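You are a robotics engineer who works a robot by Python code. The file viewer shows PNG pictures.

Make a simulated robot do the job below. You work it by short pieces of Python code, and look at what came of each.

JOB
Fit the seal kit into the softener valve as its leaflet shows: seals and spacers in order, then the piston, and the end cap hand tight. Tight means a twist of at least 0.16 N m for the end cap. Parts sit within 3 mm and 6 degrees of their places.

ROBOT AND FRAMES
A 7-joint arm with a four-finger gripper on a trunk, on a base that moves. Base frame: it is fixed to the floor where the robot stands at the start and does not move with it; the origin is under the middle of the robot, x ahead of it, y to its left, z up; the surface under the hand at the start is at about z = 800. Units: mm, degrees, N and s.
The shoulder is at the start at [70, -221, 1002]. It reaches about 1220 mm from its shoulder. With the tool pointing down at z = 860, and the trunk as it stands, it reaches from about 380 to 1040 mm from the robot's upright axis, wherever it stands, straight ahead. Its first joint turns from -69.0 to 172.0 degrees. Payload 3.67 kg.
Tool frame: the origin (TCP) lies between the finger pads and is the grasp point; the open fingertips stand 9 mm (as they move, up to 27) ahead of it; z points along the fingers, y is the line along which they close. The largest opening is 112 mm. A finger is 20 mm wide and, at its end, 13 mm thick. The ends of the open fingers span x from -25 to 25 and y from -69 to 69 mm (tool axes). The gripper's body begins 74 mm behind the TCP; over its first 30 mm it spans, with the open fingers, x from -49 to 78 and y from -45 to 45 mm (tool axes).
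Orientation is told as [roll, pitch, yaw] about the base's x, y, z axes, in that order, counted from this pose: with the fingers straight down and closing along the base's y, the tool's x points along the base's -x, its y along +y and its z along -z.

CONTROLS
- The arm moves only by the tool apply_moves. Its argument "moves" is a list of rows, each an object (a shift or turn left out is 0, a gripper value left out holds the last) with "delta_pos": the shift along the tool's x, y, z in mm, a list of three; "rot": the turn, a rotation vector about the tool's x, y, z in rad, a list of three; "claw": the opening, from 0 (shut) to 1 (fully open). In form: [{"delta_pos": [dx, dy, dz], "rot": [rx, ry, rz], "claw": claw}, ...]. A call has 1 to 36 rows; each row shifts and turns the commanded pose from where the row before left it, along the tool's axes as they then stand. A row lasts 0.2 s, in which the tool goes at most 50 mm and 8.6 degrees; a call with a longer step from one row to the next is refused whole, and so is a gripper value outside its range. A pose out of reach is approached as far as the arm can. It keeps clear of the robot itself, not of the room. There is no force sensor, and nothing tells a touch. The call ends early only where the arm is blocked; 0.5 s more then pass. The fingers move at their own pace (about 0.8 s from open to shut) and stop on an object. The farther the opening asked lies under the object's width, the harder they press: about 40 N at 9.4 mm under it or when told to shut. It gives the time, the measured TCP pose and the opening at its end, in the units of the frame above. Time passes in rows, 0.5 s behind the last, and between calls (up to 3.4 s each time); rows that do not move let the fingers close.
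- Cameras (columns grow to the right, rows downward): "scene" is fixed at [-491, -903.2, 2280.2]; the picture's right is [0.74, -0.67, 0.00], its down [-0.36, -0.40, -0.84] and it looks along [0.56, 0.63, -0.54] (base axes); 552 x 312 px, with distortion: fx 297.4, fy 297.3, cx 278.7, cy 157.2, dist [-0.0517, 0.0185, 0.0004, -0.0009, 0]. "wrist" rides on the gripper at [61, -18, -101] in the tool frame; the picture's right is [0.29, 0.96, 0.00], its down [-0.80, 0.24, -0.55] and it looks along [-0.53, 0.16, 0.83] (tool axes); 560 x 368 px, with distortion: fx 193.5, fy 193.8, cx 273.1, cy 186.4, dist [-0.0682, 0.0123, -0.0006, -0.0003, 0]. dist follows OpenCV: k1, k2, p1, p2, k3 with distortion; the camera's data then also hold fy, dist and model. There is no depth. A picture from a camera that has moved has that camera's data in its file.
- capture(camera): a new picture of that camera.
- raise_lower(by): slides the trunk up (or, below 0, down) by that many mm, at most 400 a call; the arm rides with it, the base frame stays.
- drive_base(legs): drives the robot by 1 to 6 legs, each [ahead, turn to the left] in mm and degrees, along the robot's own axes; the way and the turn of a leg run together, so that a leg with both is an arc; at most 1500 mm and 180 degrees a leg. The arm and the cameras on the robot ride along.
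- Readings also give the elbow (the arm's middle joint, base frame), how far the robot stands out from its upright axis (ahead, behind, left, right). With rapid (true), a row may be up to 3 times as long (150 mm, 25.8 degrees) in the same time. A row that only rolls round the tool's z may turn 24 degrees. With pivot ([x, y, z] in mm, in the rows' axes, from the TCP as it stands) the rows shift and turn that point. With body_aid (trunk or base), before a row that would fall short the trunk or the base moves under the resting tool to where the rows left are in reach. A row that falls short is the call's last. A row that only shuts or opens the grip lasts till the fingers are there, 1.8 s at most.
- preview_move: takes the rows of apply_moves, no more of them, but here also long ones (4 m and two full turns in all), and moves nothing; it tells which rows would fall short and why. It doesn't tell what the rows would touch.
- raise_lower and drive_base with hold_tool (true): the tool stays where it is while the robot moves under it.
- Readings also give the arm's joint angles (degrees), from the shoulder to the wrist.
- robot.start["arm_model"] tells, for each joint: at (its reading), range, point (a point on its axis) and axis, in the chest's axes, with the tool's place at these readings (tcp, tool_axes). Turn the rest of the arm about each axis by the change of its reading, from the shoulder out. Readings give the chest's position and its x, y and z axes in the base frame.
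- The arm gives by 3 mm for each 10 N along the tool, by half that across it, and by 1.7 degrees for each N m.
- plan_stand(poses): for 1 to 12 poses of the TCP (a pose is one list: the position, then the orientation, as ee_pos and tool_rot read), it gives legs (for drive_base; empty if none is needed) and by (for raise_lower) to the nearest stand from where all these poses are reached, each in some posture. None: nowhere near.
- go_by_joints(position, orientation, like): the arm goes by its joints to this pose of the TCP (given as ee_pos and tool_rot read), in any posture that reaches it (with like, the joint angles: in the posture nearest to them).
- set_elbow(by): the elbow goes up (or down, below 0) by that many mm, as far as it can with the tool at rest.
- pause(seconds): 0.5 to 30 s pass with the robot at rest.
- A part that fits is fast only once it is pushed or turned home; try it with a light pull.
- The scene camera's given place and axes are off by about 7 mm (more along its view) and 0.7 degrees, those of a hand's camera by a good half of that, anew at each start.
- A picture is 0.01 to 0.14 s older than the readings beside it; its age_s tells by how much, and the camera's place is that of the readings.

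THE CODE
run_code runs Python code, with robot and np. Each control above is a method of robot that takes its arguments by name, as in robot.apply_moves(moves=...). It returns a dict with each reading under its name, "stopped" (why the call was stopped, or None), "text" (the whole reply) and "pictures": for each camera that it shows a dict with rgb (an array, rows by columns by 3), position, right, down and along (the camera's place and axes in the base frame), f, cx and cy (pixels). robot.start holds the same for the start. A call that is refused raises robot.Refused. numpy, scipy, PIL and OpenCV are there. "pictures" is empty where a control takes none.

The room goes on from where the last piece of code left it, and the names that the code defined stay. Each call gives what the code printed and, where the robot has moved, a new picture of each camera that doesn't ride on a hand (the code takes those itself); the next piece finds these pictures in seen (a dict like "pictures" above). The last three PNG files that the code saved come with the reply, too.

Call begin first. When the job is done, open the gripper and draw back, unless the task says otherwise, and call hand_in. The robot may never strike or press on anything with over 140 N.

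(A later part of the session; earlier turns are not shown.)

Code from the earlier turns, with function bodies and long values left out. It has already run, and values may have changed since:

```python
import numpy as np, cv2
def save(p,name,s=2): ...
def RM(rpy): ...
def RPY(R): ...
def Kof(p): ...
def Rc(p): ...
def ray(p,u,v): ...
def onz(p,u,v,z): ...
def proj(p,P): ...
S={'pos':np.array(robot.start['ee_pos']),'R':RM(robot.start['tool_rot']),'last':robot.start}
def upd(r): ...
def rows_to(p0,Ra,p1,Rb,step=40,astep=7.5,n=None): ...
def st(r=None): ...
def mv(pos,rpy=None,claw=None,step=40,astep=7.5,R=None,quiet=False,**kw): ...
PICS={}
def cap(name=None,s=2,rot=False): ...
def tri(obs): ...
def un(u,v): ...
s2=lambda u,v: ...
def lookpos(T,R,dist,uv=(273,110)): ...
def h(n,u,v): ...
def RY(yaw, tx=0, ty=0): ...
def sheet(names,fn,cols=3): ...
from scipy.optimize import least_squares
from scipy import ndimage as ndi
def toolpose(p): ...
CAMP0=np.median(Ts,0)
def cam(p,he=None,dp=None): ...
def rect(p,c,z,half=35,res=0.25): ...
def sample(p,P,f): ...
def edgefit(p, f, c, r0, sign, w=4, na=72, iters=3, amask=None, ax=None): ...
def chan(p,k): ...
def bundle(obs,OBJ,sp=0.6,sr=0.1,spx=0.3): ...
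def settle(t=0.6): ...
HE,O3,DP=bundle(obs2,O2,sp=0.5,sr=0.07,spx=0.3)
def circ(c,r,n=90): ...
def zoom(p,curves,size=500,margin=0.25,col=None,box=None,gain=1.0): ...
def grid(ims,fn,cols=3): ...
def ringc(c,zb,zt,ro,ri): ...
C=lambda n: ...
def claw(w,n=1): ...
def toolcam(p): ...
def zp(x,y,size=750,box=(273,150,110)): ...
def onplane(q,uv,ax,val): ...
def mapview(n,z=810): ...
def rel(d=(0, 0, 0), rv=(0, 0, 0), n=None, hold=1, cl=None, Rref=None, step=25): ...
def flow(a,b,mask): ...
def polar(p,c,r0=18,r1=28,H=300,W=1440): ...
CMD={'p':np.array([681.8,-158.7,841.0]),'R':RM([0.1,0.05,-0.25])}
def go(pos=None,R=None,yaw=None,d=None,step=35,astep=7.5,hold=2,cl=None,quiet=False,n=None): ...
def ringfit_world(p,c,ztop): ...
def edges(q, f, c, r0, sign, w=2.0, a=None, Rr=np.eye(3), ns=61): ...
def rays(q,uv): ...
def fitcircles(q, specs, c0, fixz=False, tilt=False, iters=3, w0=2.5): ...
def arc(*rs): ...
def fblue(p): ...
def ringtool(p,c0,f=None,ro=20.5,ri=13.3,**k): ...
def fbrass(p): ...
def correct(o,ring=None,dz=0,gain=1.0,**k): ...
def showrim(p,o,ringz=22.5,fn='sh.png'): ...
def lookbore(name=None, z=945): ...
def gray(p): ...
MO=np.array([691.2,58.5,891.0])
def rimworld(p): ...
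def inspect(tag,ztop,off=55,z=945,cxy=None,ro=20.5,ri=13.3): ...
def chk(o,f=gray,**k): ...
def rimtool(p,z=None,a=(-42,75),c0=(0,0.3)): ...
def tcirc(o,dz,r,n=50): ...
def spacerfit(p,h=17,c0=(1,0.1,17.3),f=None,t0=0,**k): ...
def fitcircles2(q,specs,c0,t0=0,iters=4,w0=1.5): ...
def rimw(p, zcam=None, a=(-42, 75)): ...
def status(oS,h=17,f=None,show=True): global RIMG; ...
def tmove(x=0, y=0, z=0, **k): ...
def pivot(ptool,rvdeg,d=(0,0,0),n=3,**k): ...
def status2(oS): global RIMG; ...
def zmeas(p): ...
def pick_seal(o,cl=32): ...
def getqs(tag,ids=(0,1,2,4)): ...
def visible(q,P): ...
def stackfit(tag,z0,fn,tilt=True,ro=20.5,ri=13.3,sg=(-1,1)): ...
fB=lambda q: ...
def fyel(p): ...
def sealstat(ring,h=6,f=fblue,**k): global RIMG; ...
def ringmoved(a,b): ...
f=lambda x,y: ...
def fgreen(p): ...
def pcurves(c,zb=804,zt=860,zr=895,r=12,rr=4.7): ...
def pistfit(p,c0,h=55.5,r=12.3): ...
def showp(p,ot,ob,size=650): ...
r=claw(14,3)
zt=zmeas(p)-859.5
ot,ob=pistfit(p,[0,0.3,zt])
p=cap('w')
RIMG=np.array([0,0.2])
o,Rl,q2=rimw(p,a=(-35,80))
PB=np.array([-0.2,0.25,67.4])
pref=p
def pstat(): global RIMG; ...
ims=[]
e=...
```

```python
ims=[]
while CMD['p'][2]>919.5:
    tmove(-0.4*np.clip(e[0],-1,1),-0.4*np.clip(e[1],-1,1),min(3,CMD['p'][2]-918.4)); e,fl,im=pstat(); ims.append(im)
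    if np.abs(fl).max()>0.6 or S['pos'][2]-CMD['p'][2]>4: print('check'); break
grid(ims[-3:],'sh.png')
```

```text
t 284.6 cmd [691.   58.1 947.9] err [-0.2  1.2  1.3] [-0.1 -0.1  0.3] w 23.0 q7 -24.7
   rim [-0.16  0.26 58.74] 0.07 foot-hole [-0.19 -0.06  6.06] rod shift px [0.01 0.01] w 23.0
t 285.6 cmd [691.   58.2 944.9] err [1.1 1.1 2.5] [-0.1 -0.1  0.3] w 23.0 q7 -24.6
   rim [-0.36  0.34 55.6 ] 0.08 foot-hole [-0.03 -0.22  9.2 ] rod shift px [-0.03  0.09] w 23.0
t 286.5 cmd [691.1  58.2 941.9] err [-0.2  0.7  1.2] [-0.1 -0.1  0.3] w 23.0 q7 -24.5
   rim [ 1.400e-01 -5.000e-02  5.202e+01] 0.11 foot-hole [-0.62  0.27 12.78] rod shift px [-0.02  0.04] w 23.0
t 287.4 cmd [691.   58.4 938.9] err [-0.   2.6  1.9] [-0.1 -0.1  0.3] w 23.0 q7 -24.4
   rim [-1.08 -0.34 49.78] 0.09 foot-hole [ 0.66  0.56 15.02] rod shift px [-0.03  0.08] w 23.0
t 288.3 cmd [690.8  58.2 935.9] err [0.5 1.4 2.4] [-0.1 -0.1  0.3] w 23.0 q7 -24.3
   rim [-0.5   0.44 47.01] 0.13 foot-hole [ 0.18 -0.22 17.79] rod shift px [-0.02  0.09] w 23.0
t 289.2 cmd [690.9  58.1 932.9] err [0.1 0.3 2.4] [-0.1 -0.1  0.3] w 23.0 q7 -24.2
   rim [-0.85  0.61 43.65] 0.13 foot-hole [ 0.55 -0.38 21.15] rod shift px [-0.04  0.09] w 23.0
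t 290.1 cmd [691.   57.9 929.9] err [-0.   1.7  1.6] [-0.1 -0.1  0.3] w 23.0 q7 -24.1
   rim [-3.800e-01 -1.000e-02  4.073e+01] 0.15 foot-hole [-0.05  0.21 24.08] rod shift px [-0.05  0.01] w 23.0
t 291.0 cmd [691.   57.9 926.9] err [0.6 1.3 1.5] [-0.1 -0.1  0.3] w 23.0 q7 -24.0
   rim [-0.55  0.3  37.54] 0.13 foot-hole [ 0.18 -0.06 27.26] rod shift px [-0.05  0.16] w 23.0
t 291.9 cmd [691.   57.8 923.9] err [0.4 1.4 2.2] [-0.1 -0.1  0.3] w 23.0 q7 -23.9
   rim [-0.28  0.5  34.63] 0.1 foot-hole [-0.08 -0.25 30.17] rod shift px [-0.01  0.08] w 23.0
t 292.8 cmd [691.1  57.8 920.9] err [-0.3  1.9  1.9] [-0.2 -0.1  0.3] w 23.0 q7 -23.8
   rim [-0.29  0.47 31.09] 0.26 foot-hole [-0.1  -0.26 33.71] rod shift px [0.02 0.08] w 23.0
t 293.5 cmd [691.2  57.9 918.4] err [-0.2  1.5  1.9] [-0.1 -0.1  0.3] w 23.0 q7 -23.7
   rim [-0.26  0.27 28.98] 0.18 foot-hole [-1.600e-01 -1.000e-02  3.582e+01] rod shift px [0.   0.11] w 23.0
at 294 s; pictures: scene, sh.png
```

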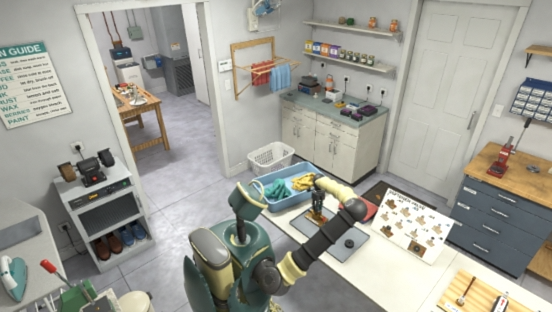

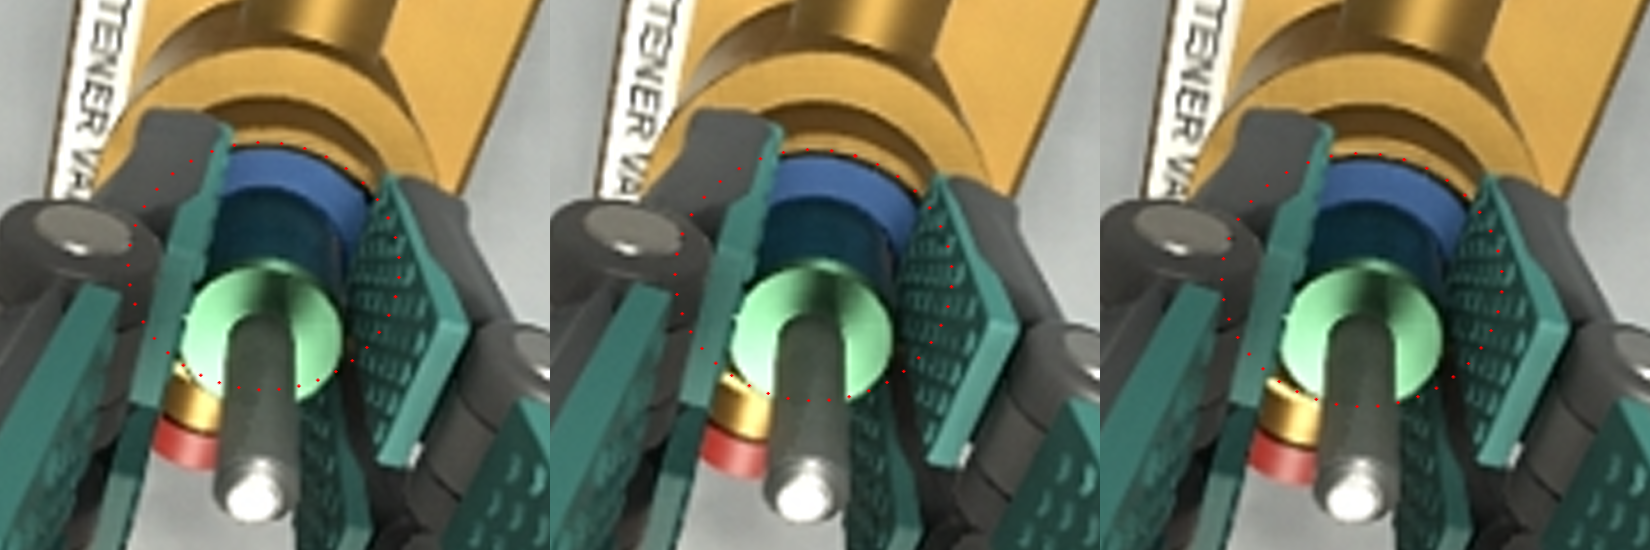

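```python
tmove(0,0,1); r=claw(32,3); print(r['width']); pa=cap()
go(d=[0,0,30],step=8,cl=45); go([691,58,985],step=12,cl=100)
def inspect2(tag,curves,z=965,off=55):
    R=CMD['R']; c=R@(CAMP0+HE[:3]); ims=[]; ex=R[:,0]; ey=R[:,1]
    for i,d in enumerate([ex*0,ex*off,ey*off+ex*15,ex*110,-ey*off+ex*15]):
        go([MO[0]-c[0]+d[0],MO[1]-c[1]+d[1],z],quiet=True); p=cap(); PICS[tag+str(i)]=p
        ims.append(zoom(cam(p),curves,size=550,gain=1.2,margin=0.2))
    return ims
cur=[circ(MO,22.7,40),circ([691.2,58.6,890.5],12.3,30),circ([691.2,58.6,926],4.9,16)]
ims=inspect2('i6_',cur); ims.append(zoom(toolcam(pa),[],size=550,box=(272,160,60)))
grid(ims,'sh.png')
```

```text
t 294.2 cmd [691.2  57.9 917.4] err [0.  1.5 1.7] [-0.1 -0.1  0.3] w 23.0 q7 -23.7
32.7
t 296.7 cmd [691.2  57.9 947.4] err [-0.5  0.6  2. ] [-0.1 -0.1  0.3] w 45.4 q7 -24.5
t 298.0 cmd [691.  58. 985.] err [0.9 1.2 2. ] [ 0.2 -0.1  0.3] w 99.7 q7 -25.6
at 304 s; pictures: scene, sh.png
```

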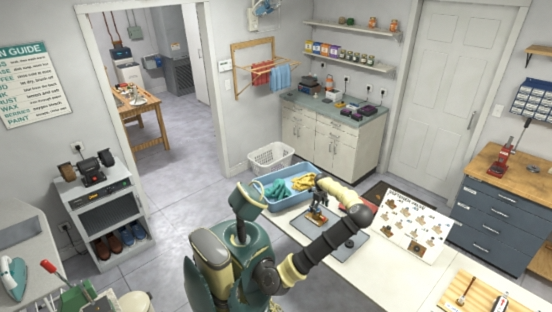

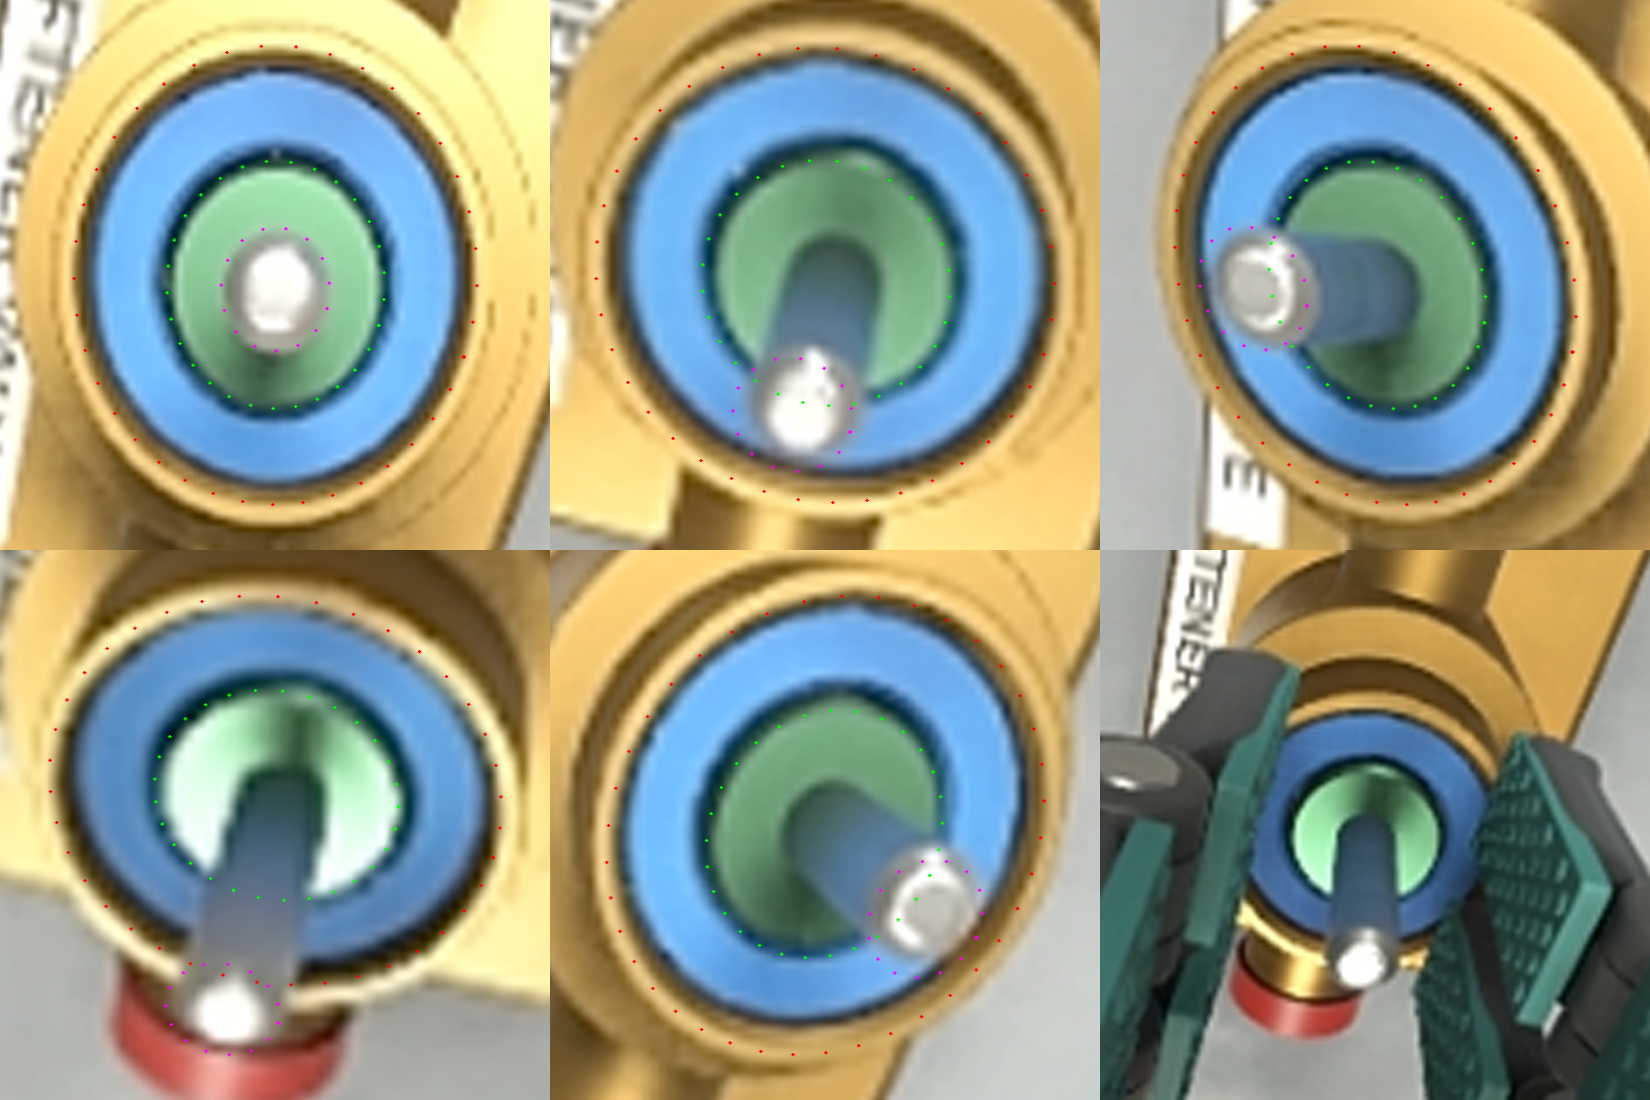

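```python
# shoulder circle from earlier views
def shoulderfit():
    x=np.array([33.,872.5]); data=[]
    for n in ['i5_0','i5_1','i5_2','i5_4','i6_3','i4_1','i3_1']:
        p=PICS[n]; q=cam(p); f=fbrass(p)
        o=fitcircles(q,[(f,22.7,1,0,arc((0,360)))],MO,fixz=True,w0=2.5); q['position']=q['position']-(o[0]-MO); data.append((q,f))
    for it in range(3):
        E=[]
        for q,f in data[1:]:
            v=q['position']-MO; a0=np.degrees(np.arctan2(v[1],v[0]))
            uv,gm,aa=edges(q,f,[MO[0],MO[1],x[1]],x[0],-1,w=2,a=arc((a0-55,a0+55))); k=gm>0.5*np.median(gm); E.append((q['position'],rays(q,uv[k])))
        def res(x): return np.concatenate([np.linalg.norm((o+d*((x[1]-o[2])/d[:,2])[:,None])[:,:2]-MO[:2],axis=1)-x[0] for o,d in E])
        s=least_squares(res,x,loss='cauchy',f_scale=0.2); x=s.x
    print(x,np.median(abs(s.fun))); return x,data
SH,data=shoulderfit()
grid([zoom(q,[circ([MO[0],MO[1],SH[1]],SH[0],60),circ([MO[0],MO[1],SH[1]],24.7,50)],size=500) for q,f in data[:6]],'sh2.png')
go([680,-100,985],cl=68); go([672.8,-237.5,940]); go([672.8,-237.5,885],step=20); go([672.8,-237.5,860],step=10)
p=cap('w')
def capfit(p,c0,**k):
    g=np.log(gray(p)+10)
    return fitcircles(toolcam(p),[(g,5.6,1,0,arc((-100,100)))],c0,fixz=True,w0=2.2),fitcircles(toolcam(p),[(g,28.5,1,0,arc((135,225)))],c0,fixz=True,w0=2.2)
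oh,oo=capfit(p,[0,0.2,zmeas(p)-824.7]); print(oh,oo)
c=oh[0]; grid([zoom(toolcam(p),ringc(c,c[2]+21,c[2],28.5,5.6),size=750,box=(270,155,55),gain=1.3)],'sh.png',1)
```

```text
[ 32.3557243  869.52629956] 0.1265701322112598
t 305.2 cmd [ 680. -100.  985.] err [0.3 2.4 1. ] [ 0.  -0.1  0.2] w 67.7 q7 -32.2
t 306.7 cmd [ 672.8 -237.5  940. ] err [-0.5  1.1  0.7] [ 0.1 -0.2  0.3] w 67.7 q7 -39.5
t 307.9 cmd [ 672.8 -237.5  885. ] err [0.8 0.3 0.7] [ 0.  -0.2  0.2] w 67.7 q7 -38.0
t 309.0 cmd [ 672.8 -237.5  860. ] err [0.9 1.7 3.4] [ 0.  -0.2  0.2] w 67.7 q7 -37.3
(array([-0.50505618, -1.24236418, 38.28003515]), array([0., 0.]), 0.12893992224247608, 67) (array([-1.96679808, -1.97237438, 38.28003515]), array([0., 0.]), 0.18144341649399642, 30)
at 309 s; pictures: scene, sh2.png, w.png, sh.png
```

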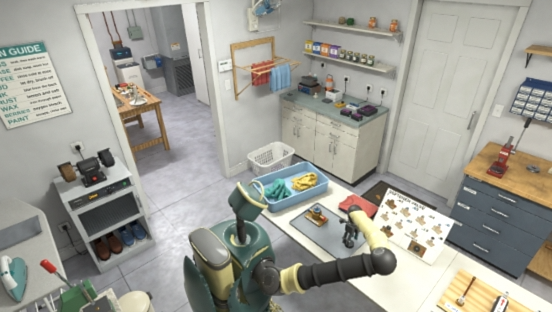

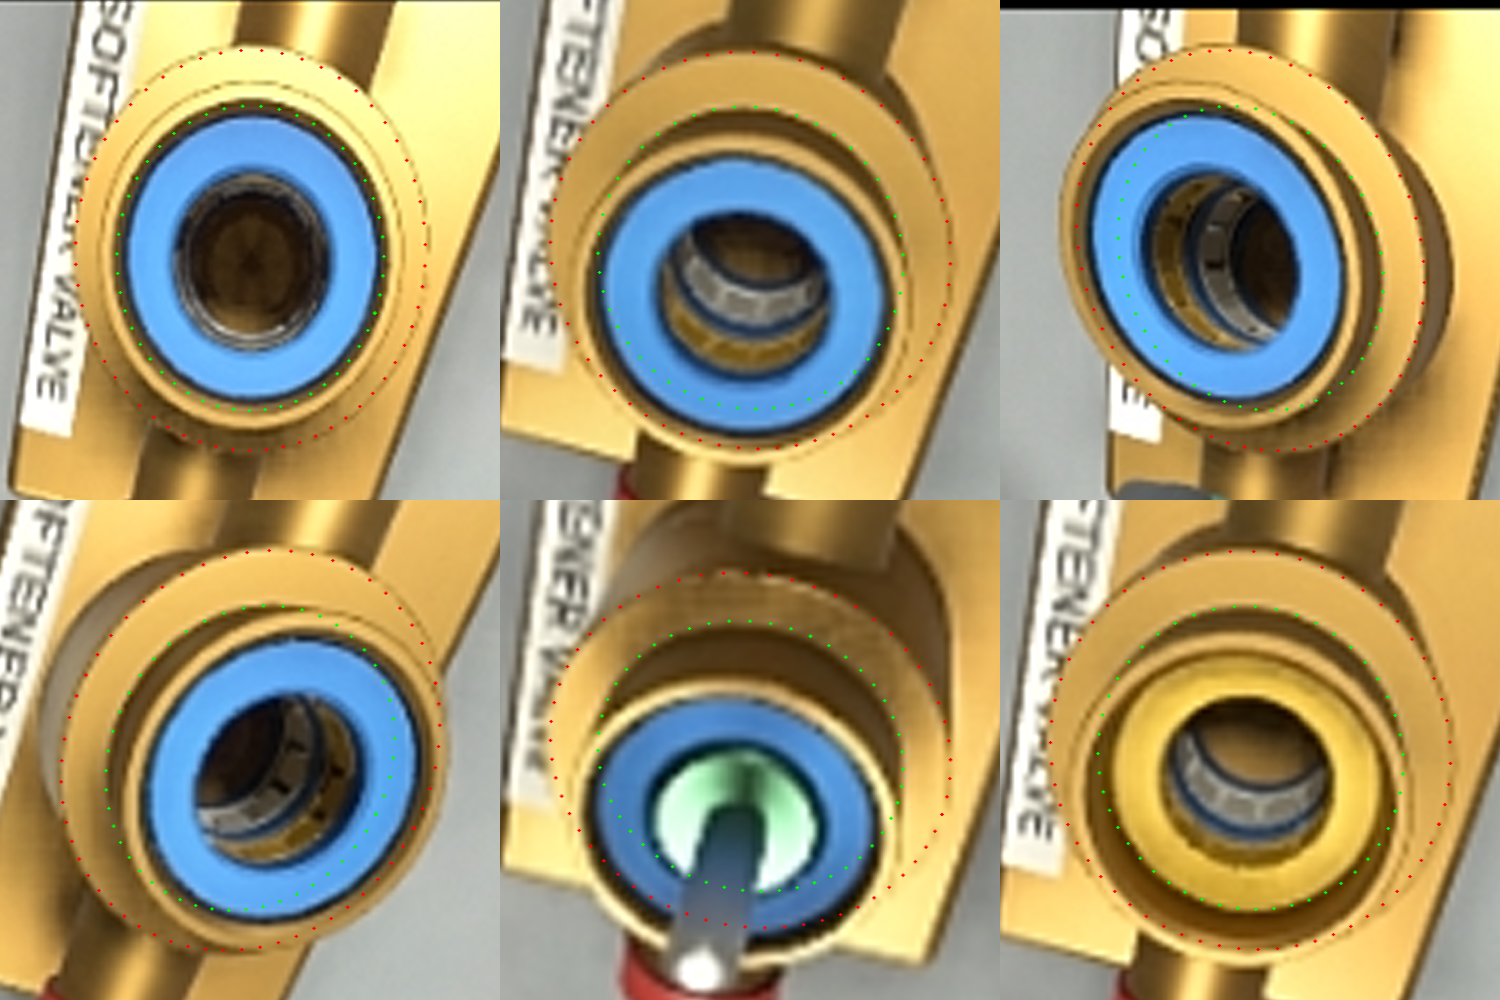

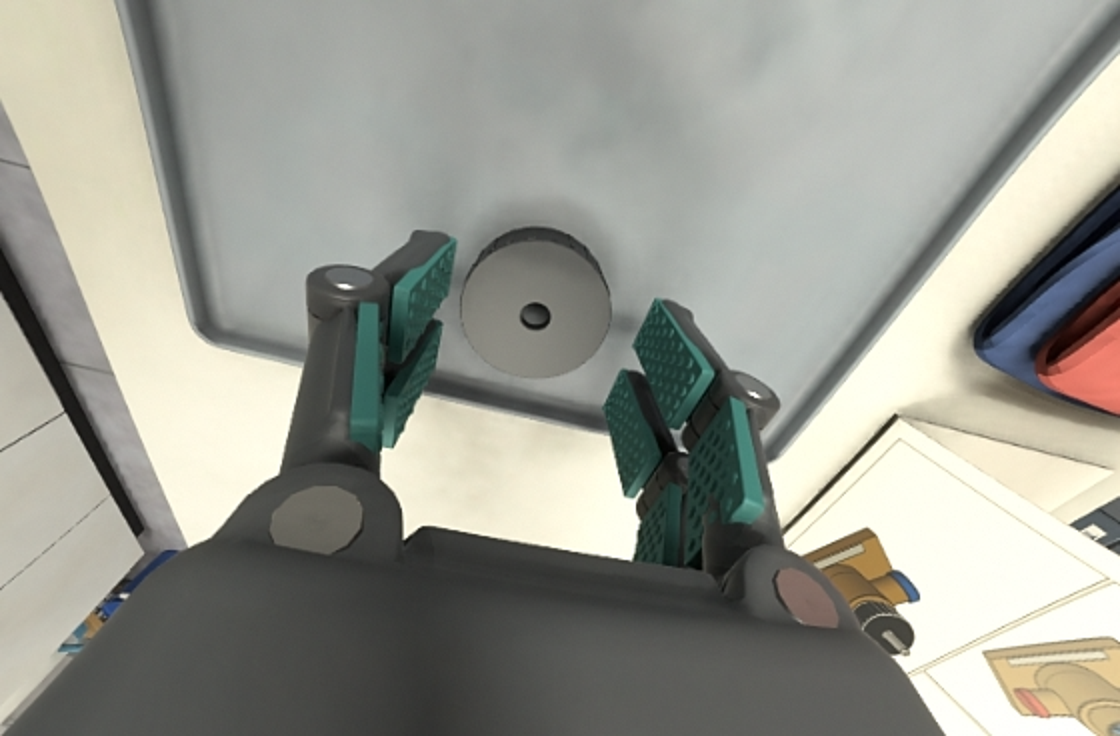

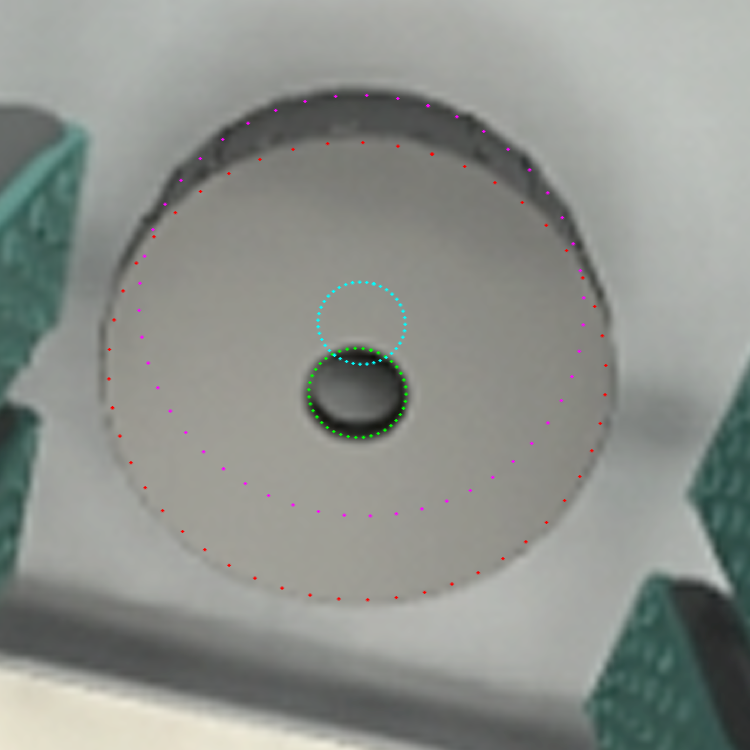

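```python
def capfit(p,c0):
    g=np.log(gray(p)+10)
    return fitcircles(toolcam(p),[(g,5.85,1,0,arc((0,360)))],c0,fixz=True,w0=2.0)
oh=capfit(p,oh[0]); print(oh)
correct(oh,dz=-12,gain=0.8); p=cap(); oh=capfit(p,[0,0.2,zmeas(p)-824.7]); print(oh)
correct(oh,dz=835.3-CMD['p'][2],gain=0.6); p=cap(); oh=capfit(p,[0,0.2,zmeas(p)-824.7]); print(oh)
claw(62); r=claw(46,3); print(r['width']); p=cap(); zt=zmeas(p)-824.7; oh=capfit(p,[0,0.2,zt]); print(oh); pg=p
go(d=[0,0,4],step=2); p=cap(); print(capfit(p,[0,0.2,zt]))
go(d=[0,12,0]); p=cap(); print(capfit(p,[0,0.2,zt]))
go(d=[0,0,15],step=5); p=cap(); oh=capfit(p,[0,0.2,zt]); print(oh)
c=oh[0]; grid([zoom(toolcam(x),ringc(c,c[2]+21,c[2],29.2,5.85),size=750,box=(270,165,60),gain=1.3) for x in(pg,p)],'sh.png',2)
```

```text
(array([-0.61755708, -1.33994346, 38.28003515]), array([0., 0.]), 0.13859164904647825, 120)
t 310.3 cmd [ 671.5 -238.   848. ] err [2.7 1.  1.1] [ 0.  -0.2  0.2] w 67.7 q7 -36.9
(array([ 0.94070297, -0.02788125, 24.83576598]), array([0., 0.]), 0.12131452247667474, 120)
t 311.6 cmd [ 671.4 -237.4  835.3] err [-0.3  0.7  1.5] [ 0.  -0.2  0.2] w 67.7 q7 -36.4
(array([ 0.18351773,  0.34430122, 11.72680349]), array([0., 0.]), 0.09402130447666535, 120)
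57.7
(array([ 0.06068793,  0.02018172, 12.27252675]), array([0., 0.]), 0.1280199027331661, 120)
t 314.5 cmd [ 671.4 -237.4  839.3] err [1.3 1.8 1.3] [ 0.1 -0.2  0.2] w 57.7 q7 -36.7
(array([ 0.03494331,  0.03057539, 12.27252675]), array([0., 0.]), 0.13512159160325377, 120)
t 315.4 cmd [ 671.4 -225.4  839.3] err [2.1 0.5 2.6] [ 0.1 -0.2  0.2] w 57.7 q7 -35.7
(array([ 0.04487369,  0.03114382, 12.27252675]), array([0., 0.]), 0.1428866090772476, 120)
t 316.5 cmd [ 671.4 -225.4  854.3] err [1.6 0.5 1.4] [ 0.1 -0.2  0.3] w 57.7 q7 -36.1
(array([ 0.13905658,  0.08593177, 12.27252675]), array([0., 0.]), 0.11440342399644754, 118)
at 317 s; pictures: scene, sh.png
```

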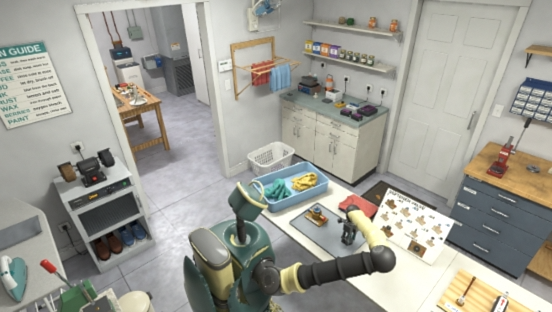

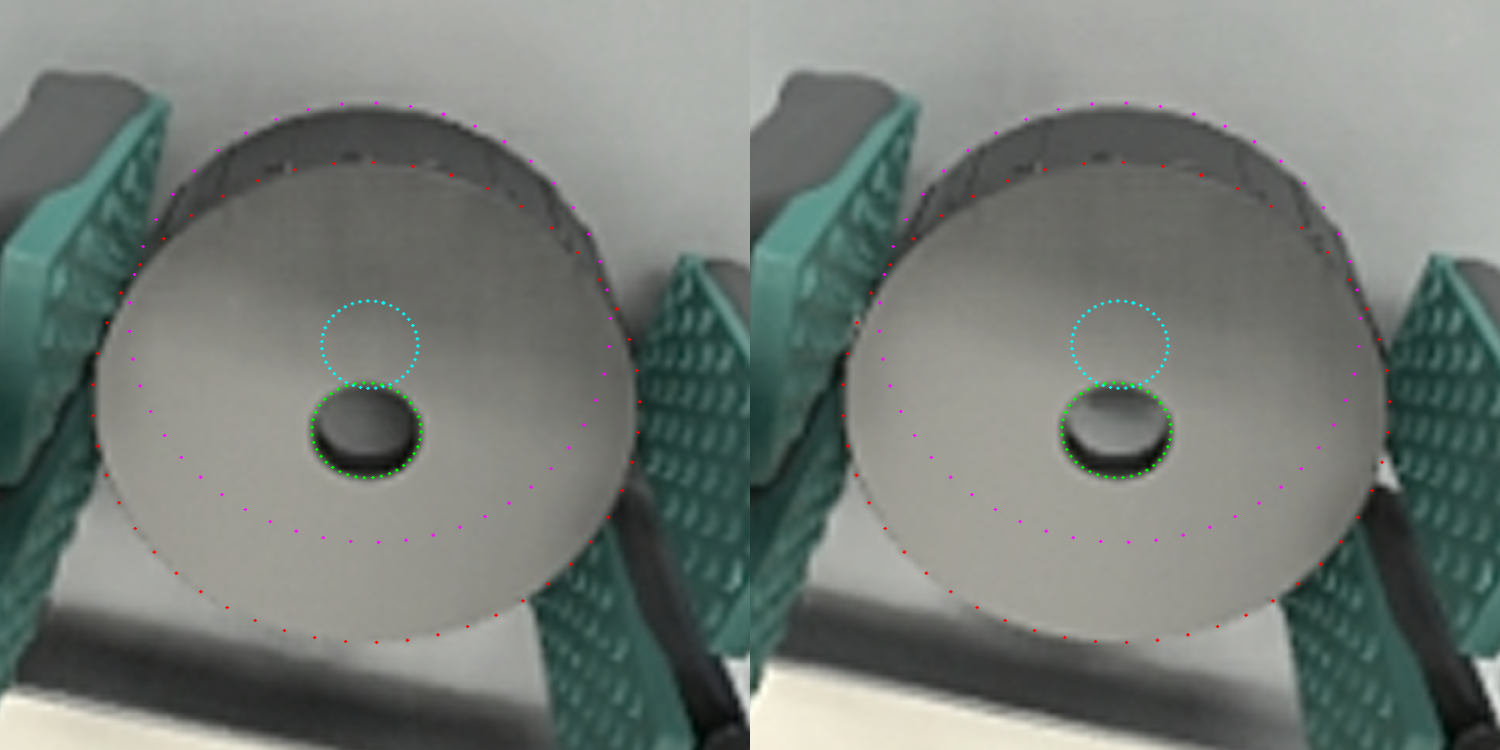

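```python
go([671.4,-225,985],step=16); go([691.2,58.3,985],yaw=-20,step=18,astep=5); go(yaw=35,astep=7); go([691.2,58.3,965],step=8)
print(S['last']['text'])
p=cap('w')
def levelcam(p):
    t,Rt=toolpose(p); q=toolcam(p); Rv=RM([0,0,RPY(Rt)[2]]); Rl=Rv.T@Rt
    q2=dict(q); q2['position']=Rl@q['position']
    for k in('right','down','along'): q2[k]=Rl@q[k]
    return q2,Rl,Rv
q2,Rl,Rv=levelcam(p); t=toolpose(p)[0]; m=Rv.T@(MO-t); print(m)
grid([zoom(q2,[],size=750,box=(270,140,65)),zoom(q2,[circ(m,24.7,50),circ(m+[0,0,21.5],24.7,50),circ(m+[0,0,21.5],32.36,60)],size=750,box=(270,140,65))],'sh.png',2)
```

```text
t 318.9 cmd [ 671.4 -225.   985. ] err [ 2.4 -1.   1.6] [ 0.1 -0.1  0.3] w 57.7 q7 -40.0
t 322.8 cmd [691.2  58.3 985. ] err [0.6 0.4 0.9] [ 0.3 -0.  -0.2] w 57.7 q7 -91.0
t 324.9 cmd [691.2  58.3 985. ] err [0.2 0.  1.4] [ 0.1 -0.1 -0.2] w 57.7 q7 -143.0
t 326.0 cmd [691.2  58.3 965. ] err [2.3 0.7 0.8] [ 0.1 -0.1 -0.3] w 57.7 q7 -142.3
time: 326.0
ee_pos: [693.5, 59.0, 965.8]
tool_rot: [0.0, -0.1, 34.7]
width: 57.7
joint angles: [116.8, 22.5, 77.3, 98.8, 114.1, 84.7, -142.3]
elbow: [516.9, -388.0, 1216.3]
joints allow a turn about the tool's z of: [350.0, -30.0]
trunk travel left (down, up): [-450.0, 390.0]
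robot x, y, heading: [2.3, 0.1, 0.1]
stands out: [745.0, 280.0, 300.0, 469.0]
chest position: [0.7, -0.2, 1000.2]
chest axes: [[1.0, 0.0, -0.0001], [0.0, 1.0, 0.0003], [0.0001, -0.0003, 1.0]]
[ 0.15052417  0.68764441 74.23655863]
at 326 s; pictures: scene, w.png, sh.png
```

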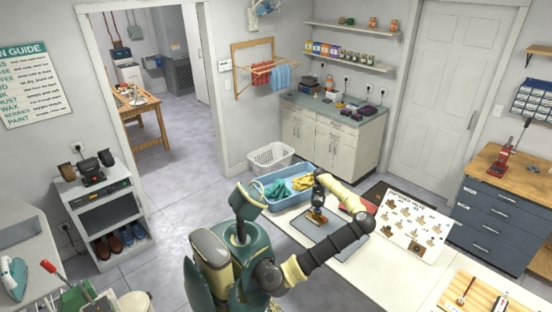

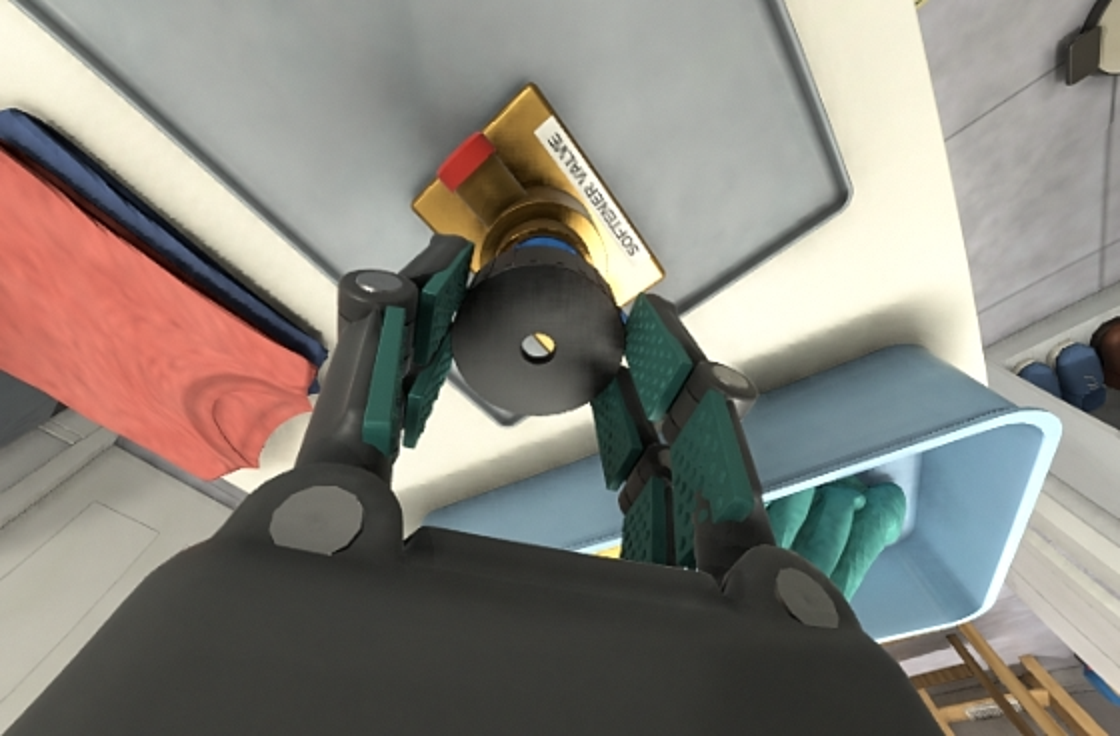

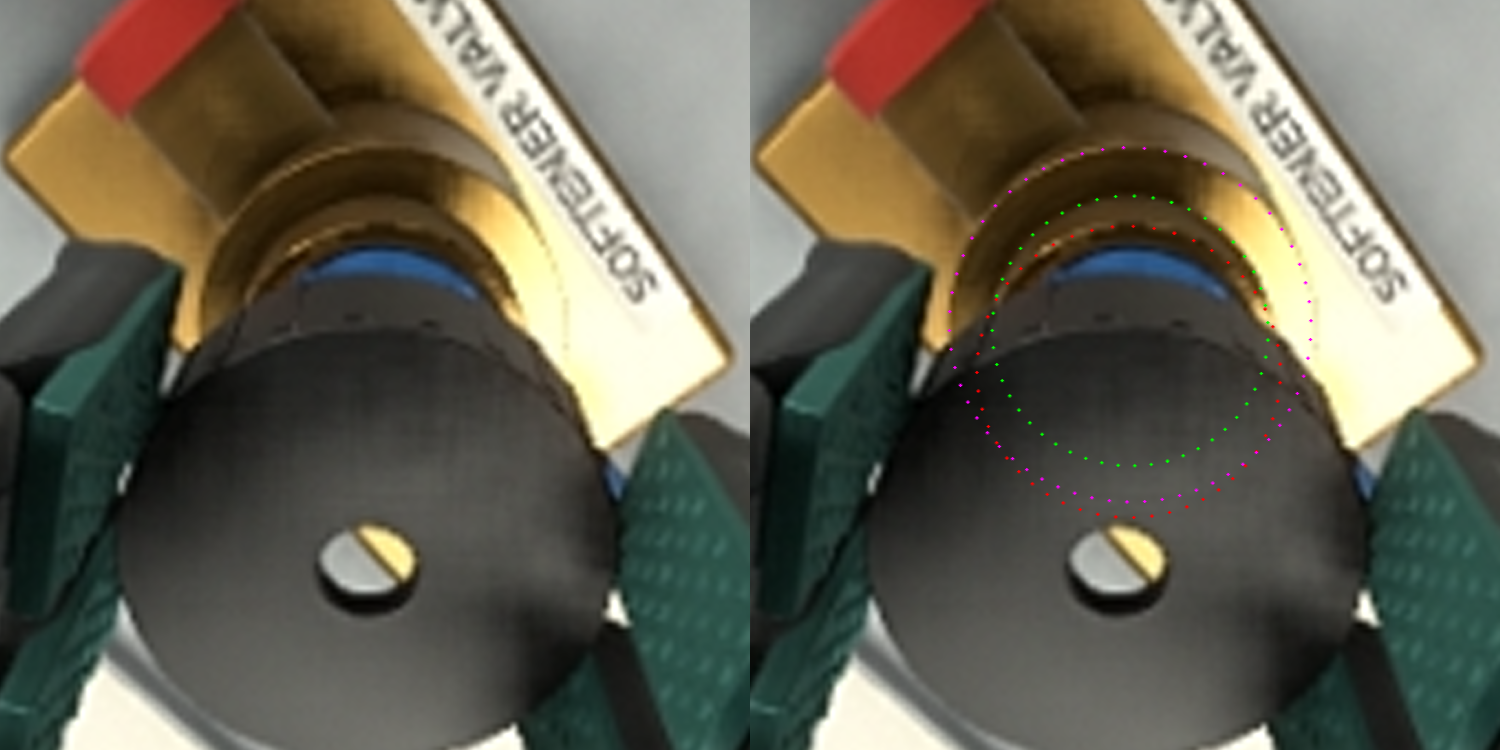

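```python
def chroma(p):
    im=p['rgb'].astype(float); return (im[...,0]-im[...,2])/(im.sum(2)/3+25)
def plate_edges(q,M,w=3.0):
    cx,cy,th,a,b,z=M; f=chroma(q); im=q['rgb'].astype(float)
    ux=np.array([np.cos(th),np.sin(th),0]);uy=np.array([-np.sin(th),np.cos(th),0]); c=np.array([cx,cy,z]); out=[]
    for k,(n,t,hn,ht) in enumerate([(ux,uy,a,b),(-ux,uy,a,b),(uy,ux,b,a),(-uy,ux,b,a)]):
        s=np.arange(-ht+6,ht-5,2.0); rr=np.linspace(-w-2,w+2,61)
        P=c+n*hn+s[:,None,None]*t+rr[None,:,None]*n
        uv=proj(q,P.reshape(-1,3)); inb=((uv[:,0]>2)&(uv[:,0]<557)&(uv[:,1]>2)&(uv[:,1]<365)).reshape(len(s),61).all(1)
        v=ndi.map_coordinates(f,[uv[:,1],uv[:,0]],order=1,mode='nearest').reshape(len(s),61)
        col=np.stack([ndi.map_coordinates(im[...,i],[uv[:,1],uv[:,0]],order=1,mode='nearest').reshape(len(s),61) for i in range(3)],-1)
        o=col[:,-4:].mean(1); i_=col[:,:4].mean(1)
        ok=inb&(abs(v[:,-4:].mean(1))<0.1)&(o.mean(1)>95)&(abs(o[:,1]-o[:,0])<14)&(v[:,:4].mean(1)>0.25)&(i_[:,1]>0.6*i_[:,0])
        # luminance: dark rim of the plate -> tray
        g=ndi.gaussian_filter1d(col[...,2],2,axis=1,order=1,mode='nearest'); j=g.argmax(1); gm=g.max(1)
        gg=np.clip(g-0.5*gm[:,None],0,None)*(abs(rr[None]-rr[j][:,None])<1.8); re=(gg*rr).sum(1)/(gg.sum(1)+1e-9)
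        ok&=(j>3)&(j<57)
        if ok.sum()>=4: out.append((k,rays(q,proj(q,(c+n*hn+s[:,None]*t+re[:,None]*n)[ok]))))
    return out
def plate_res(o,E,M):
    cx,cy,th,a,b,z=M; ux=np.array([np.cos(th),np.sin(th)]);uy=np.array([-np.sin(th),np.cos(th)]); out=[]
    for k,d in E:
        P=(o+d*((z-o[2])/d[:,2])[:,None])[:,:2]-[cx,cy]; out.append(P@[ux,-ux,uy,-uy][k]-[a,a,b,b][k])
    return np.concatenate(out) if out else np.zeros(0)
refs=[]
for n in ['i5_0','i5_1','i5_2','i5_4','i6_1','i6_3','i4_1','i3_1','i3_2','i3_4']:
    p_=PICS[n]; q=cam(p_); o=fitcircles(q,[(fbrass(p_),22.7,1,0,arc((0,360)))],MO,fixz=True,w0=2.5); q['position']=q['position']-(o[0]-MO); refs.append(q)
PM=np.array([691.5,59,0.008,49,68,815.])
for it in range(3):
    Es=[plate_edges(q,PM,4 if it==0 else 2.5) for q in refs]
    s=least_squares(lambda M:np.concatenate([plate_res(q['position'],E,M) for q,E in zip(refs,Es)]),PM,loss='cauchy',f_scale=0.3); PM=s.x
print(PM.round(2),np.degrees(PM[2]),np.median(abs(s.fun)),len(s.fun))
def track(p,zcam=None,w=3.5):
    # valve axis and heading as this picture sees them (world axes), relative to the picture's TCP
    q=cam(p); t,Rt=toolpose(p); dz=(zmeas(p) if zcam is None else zcam)-t[2]; o=q['position']+[0,0,dz]; q['position']=o
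    M=PM.copy(); M[:3]+=TR
    for it in range(3):
        E=plate_edges(q,M,w if it==0 else 2.2)
        def res(x): MM=M.copy();MM[:3]=x; return np.r_[plate_res(o,E,MM),(x-M[:3])*[0.05,0.05,1]]
        s=least_squares(res,M[:3],loss='cauchy',f_scale=0.3); M[:3]=s.x
    axis=MO[:2]+M[:2]-PM[:2]
    return dict(axis=axis,rel=axis-t[:2],dth=np.degrees(M[2]-PM[2]),res=np.median(abs(s.fun)),n=[(k,len(d)) for k,d in E],M=M,q=q)
TR=np.zeros(3)
for q in refs:
    E=plate_edges(q,PM); 
    s=least_squares(lambda x:plate_res(q['position'],E,np.r_[x,PM[3:]]),PM[:3],loss='cauchy',f_scale=0.3); print((s.x[:2]-PM[:2]).round(2),np.degrees(s.x[2]-PM[2]).round(2),[(k,len(d)) for k,d in E])
T_=track(p); print({k:v for k,v in T_.items() if k not in('q',)})
```

```text
[6.9104e+02 5.8220e+01 1.0000e-02 4.9730e+01 7.0200e+01 8.1614e+02] 0.8592932715960279 0.18060769697445522 1119
[-0.16  0.46] -0.03 [(0, 65), (1, 7), (3, 26)]
[-0.07 -0.14] -0.01 [(0, 65), (1, 14), (2, 26), (3, 26)]
[0.29 0.02] -0.09 [(0, 62), (1, 16), (3, 17)]
[-0.07  0.24] -0.12 [(0, 38), (1, 13), (2, 15), (3, 24)]
[ 0.19 -0.2 ] 0.02 [(0, 65), (1, 14), (2, 26), (3, 26)]
[-0.03  0.58] 0.05 [(0, 65), (1, 15), (2, 29), (3, 18)]
[ 0.03 -0.1 ] 0.01 [(0, 65), (1, 14), (2, 26), (3, 26)]
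[ 0.05 -0.15] 0.08 [(0, 65), (1, 14), (2, 26), (3, 26)]
[-0.12  0.94] -0.06 [(0, 62), (1, 17), (3, 15)]
[-0.02  0.32] -0.03 [(0, 38), (1, 8), (2, 10), (3, 24)]
{'axis': array([691.48769859,  59.1397229 ]), 'rel': array([-0.22756481,  1.11932271]), 'dth': np.float64(-0.19861679273352367), 'res': np.float64(0.16829762959241634), 'n': [(0, 20), (1, 7), (3, 25)], 'M': array([6.91327033e+02, 5.88555613e+01, 1.15309798e-02, 4.97269658e+01,
       7.02011331e+01, 8.16135559e+02])}
at 326 s; pictures: none, as the robot has not moved
```

```python
go(yaw=-90,astep=7); go([691.2,58.2,950],step=6)
CAPT=np.array([0.05,0.1,12.3]); SG=np.array([0,0.2]); pcap=None
def cstat(show=True):
    global SG,pcap
    p=cap(); q2,Rl,Rv=levelcam(p); z=zmeas(p)-SH[1]; f=fbrass(p)
    o=fitcircles(q2,[(f,SH[0],-1,0,arc((-35,62)))],[SG[0],SG[1],z],fixz=True,w0=2.0); SG=o[0][:2]
    T_=track(p); rp=(Rv.T@np.r_[T_['rel'],0])[:2]
    c=Rl@(CAPT+[0,0,12]); e=np.r_[c[:2]-o[0][:2],zmeas(p)]
    if pcap is None: pcap=p
    g=np.log(gray(p)+10); of=fitcircles(toolcam(p),[(g,29.3,1,0,arc((150,215)))],CAPT,fixz=True,w0=1.5)
    print('   shoulder',o[0][:2].round(2),round(o[2],2),'plate',rp.round(2),'dth',round(T_['dth'],2),'cap-axis',e[:2].round(2),'z',e[2].round(1),'far edge',of[0][0].round(2),'w',S['last']['width'])
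    return e,zoom(q2,[circ(o[0],SH[0],50)],size=550,box=(270,155,65),gain=1.2)
ims=[]; e,im=cstat(); ims.append(im)
tmove(-0.7*e[0],-0.7*e[1],3); e,im=cstat(); ims.append(im)
tmove(-0.6*e[0],-0.6*e[1],2.5); e,im=cstat(); ims.append(im)
grid(ims,'sh.png')
```

```text
t 330.2 cmd [691.2  58.3 965. ] err [0.  1.5 1.9] [-0.2  0.1  0.3] w 57.7 q7 -25.9
t 331.3 cmd [691.2  58.2 950. ] err [2.8 1.6 2.4] [-0.2  0.1  0.3] w 57.7 q7 -25.7
   shoulder [ 0.24 -0.84] 0.1 plate [ 0.26 -0.52] dth 0.02 cap-axis [-0.28  0.9 ] z 952.0 far edge 0.24 w 57.7
t 332.2 cmd [690.6  58.4 947. ] err [0.7 0.8 2.1] [-0.2  0.1  0.3] w 57.7 q7 -25.6
   shoulder [-0.21 -0.19] 0.12 plate [-0.19  0.01] dth 0.05 cap-axis [0.18 0.25] z 949.1 far edge 0.23 w 57.7
t 332.9 cmd [690.4  58.3 944.5] err [1.9 0.9 1.7] [-0.2  0.1  0.3] w 57.7 q7 -25.5
   shoulder [-0.16 -0.08] 0.11 plate [-0.21 -0.07] dth -0.06 cap-axis [0.14 0.11] z 945.7 far edge 0.24 w 57.7
at 333 s; pictures: scene, sh.png
```

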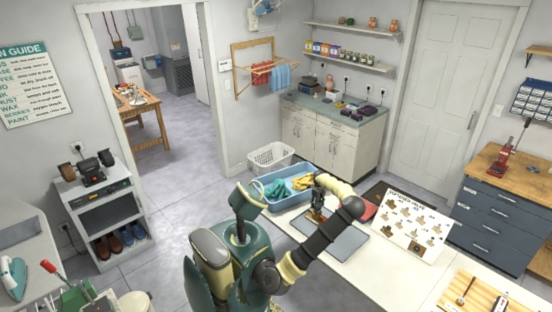

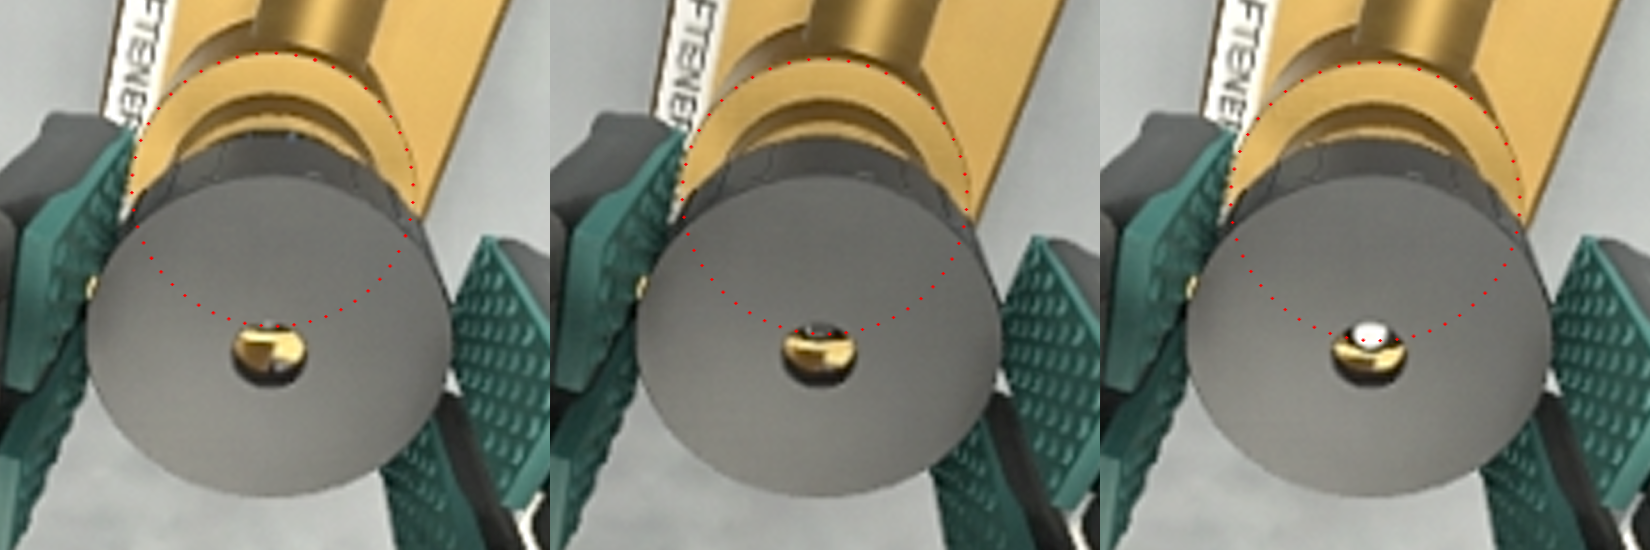

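```python
ims=[]
for dz in [2,2,2,3,4,4,2.5]:
    tmove(-0.5*e[0],-0.5*e[1],dz); e,im=cstat(); ims.append(im)
    if e[2]-CMD['p'][2]>3.6: print('blocked?'); break
grid(ims[1:],'sh.png')
```

```text
t 333.8 cmd [690.4  58.2 942.5] err [1.5 0.1 1.8] [-0.2  0.1  0.3] w 57.7 q7 -25.4
   shoulder [0.44 0.49] 0.1 plate [0.5  0.65] dth 0.05 cap-axis [-0.43 -0.44] z 943.9 far edge 0.24 w 57.7
t 334.4 cmd [690.6  58.4 940.5] err [ 1.5 -0.3  2.9] [-0.2  0.1  0.3] w 57.7 q7 -25.4
   shoulder [-0.3  -0.46] 0.07 plate [-0.12 -0.12] dth 0.1 cap-axis [0.29 0.52] z 943.2 far edge 0.24 w 57.7
t 335.1 cmd [690.3  58.3 938.5] err [-0.3  0.3  1. ] [-0.2  0.1  0.3] w 57.7 q7 -25.2
   shoulder [0.24 0.8 ] 0.09 plate [0.14 0.81] dth -0.06 cap-axis [-0.26 -0.77] z 939.5 far edge 0.25 w 57.7
t 336.0 cmd [690.7  58.4 935.5] err [1.1 0.7 0. ] [-0.2  0.1  0.3] w 57.7 q7 -25.2
   shoulder [-0.18 -0.53] 0.09 plate [-0.34 -0.36] dth -0.03 cap-axis [0.13 0.59] z 936.4 far edge 0.26 w 57.7
t 336.9 cmd [690.4  58.4 931.5] err [0.9 0.4 1.7] [-0.2  0.1  0.3] w 57.7 q7 -25.0
   shoulder [-0.46  0.06] 0.07 plate [-0.43  0.2 ] dth 0.09 cap-axis [ 0.44 -0.02] z 933.3 far edge 0.24 w 57.7
t 337.9 cmd [690.4  58.1 927.5] err [-0.   0.1  1.3] [-0.2  0.1  0.3] w 57.7 q7 -24.8
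   shoulder [-0.15  0.59] 0.11 plate [-0.1   0.76] dth 0.08 cap-axis [ 0.14 -0.54] z 928.7 far edge 0.25 w 57.7
t 338.7 cmd [690.7  58.1 925. ] err [0.7 0.2 3.1] [-0.2  0.1  0.3] w 57.7 q7 -24.8
   shoulder [0.18 0.27] 0.09 plate [0.19 0.52] dth 0.14 cap-axis [-0.22 -0.23] z 927.1 far edge 0.24 w 57.7
at 339 s; pictures: scene, sh.png
```

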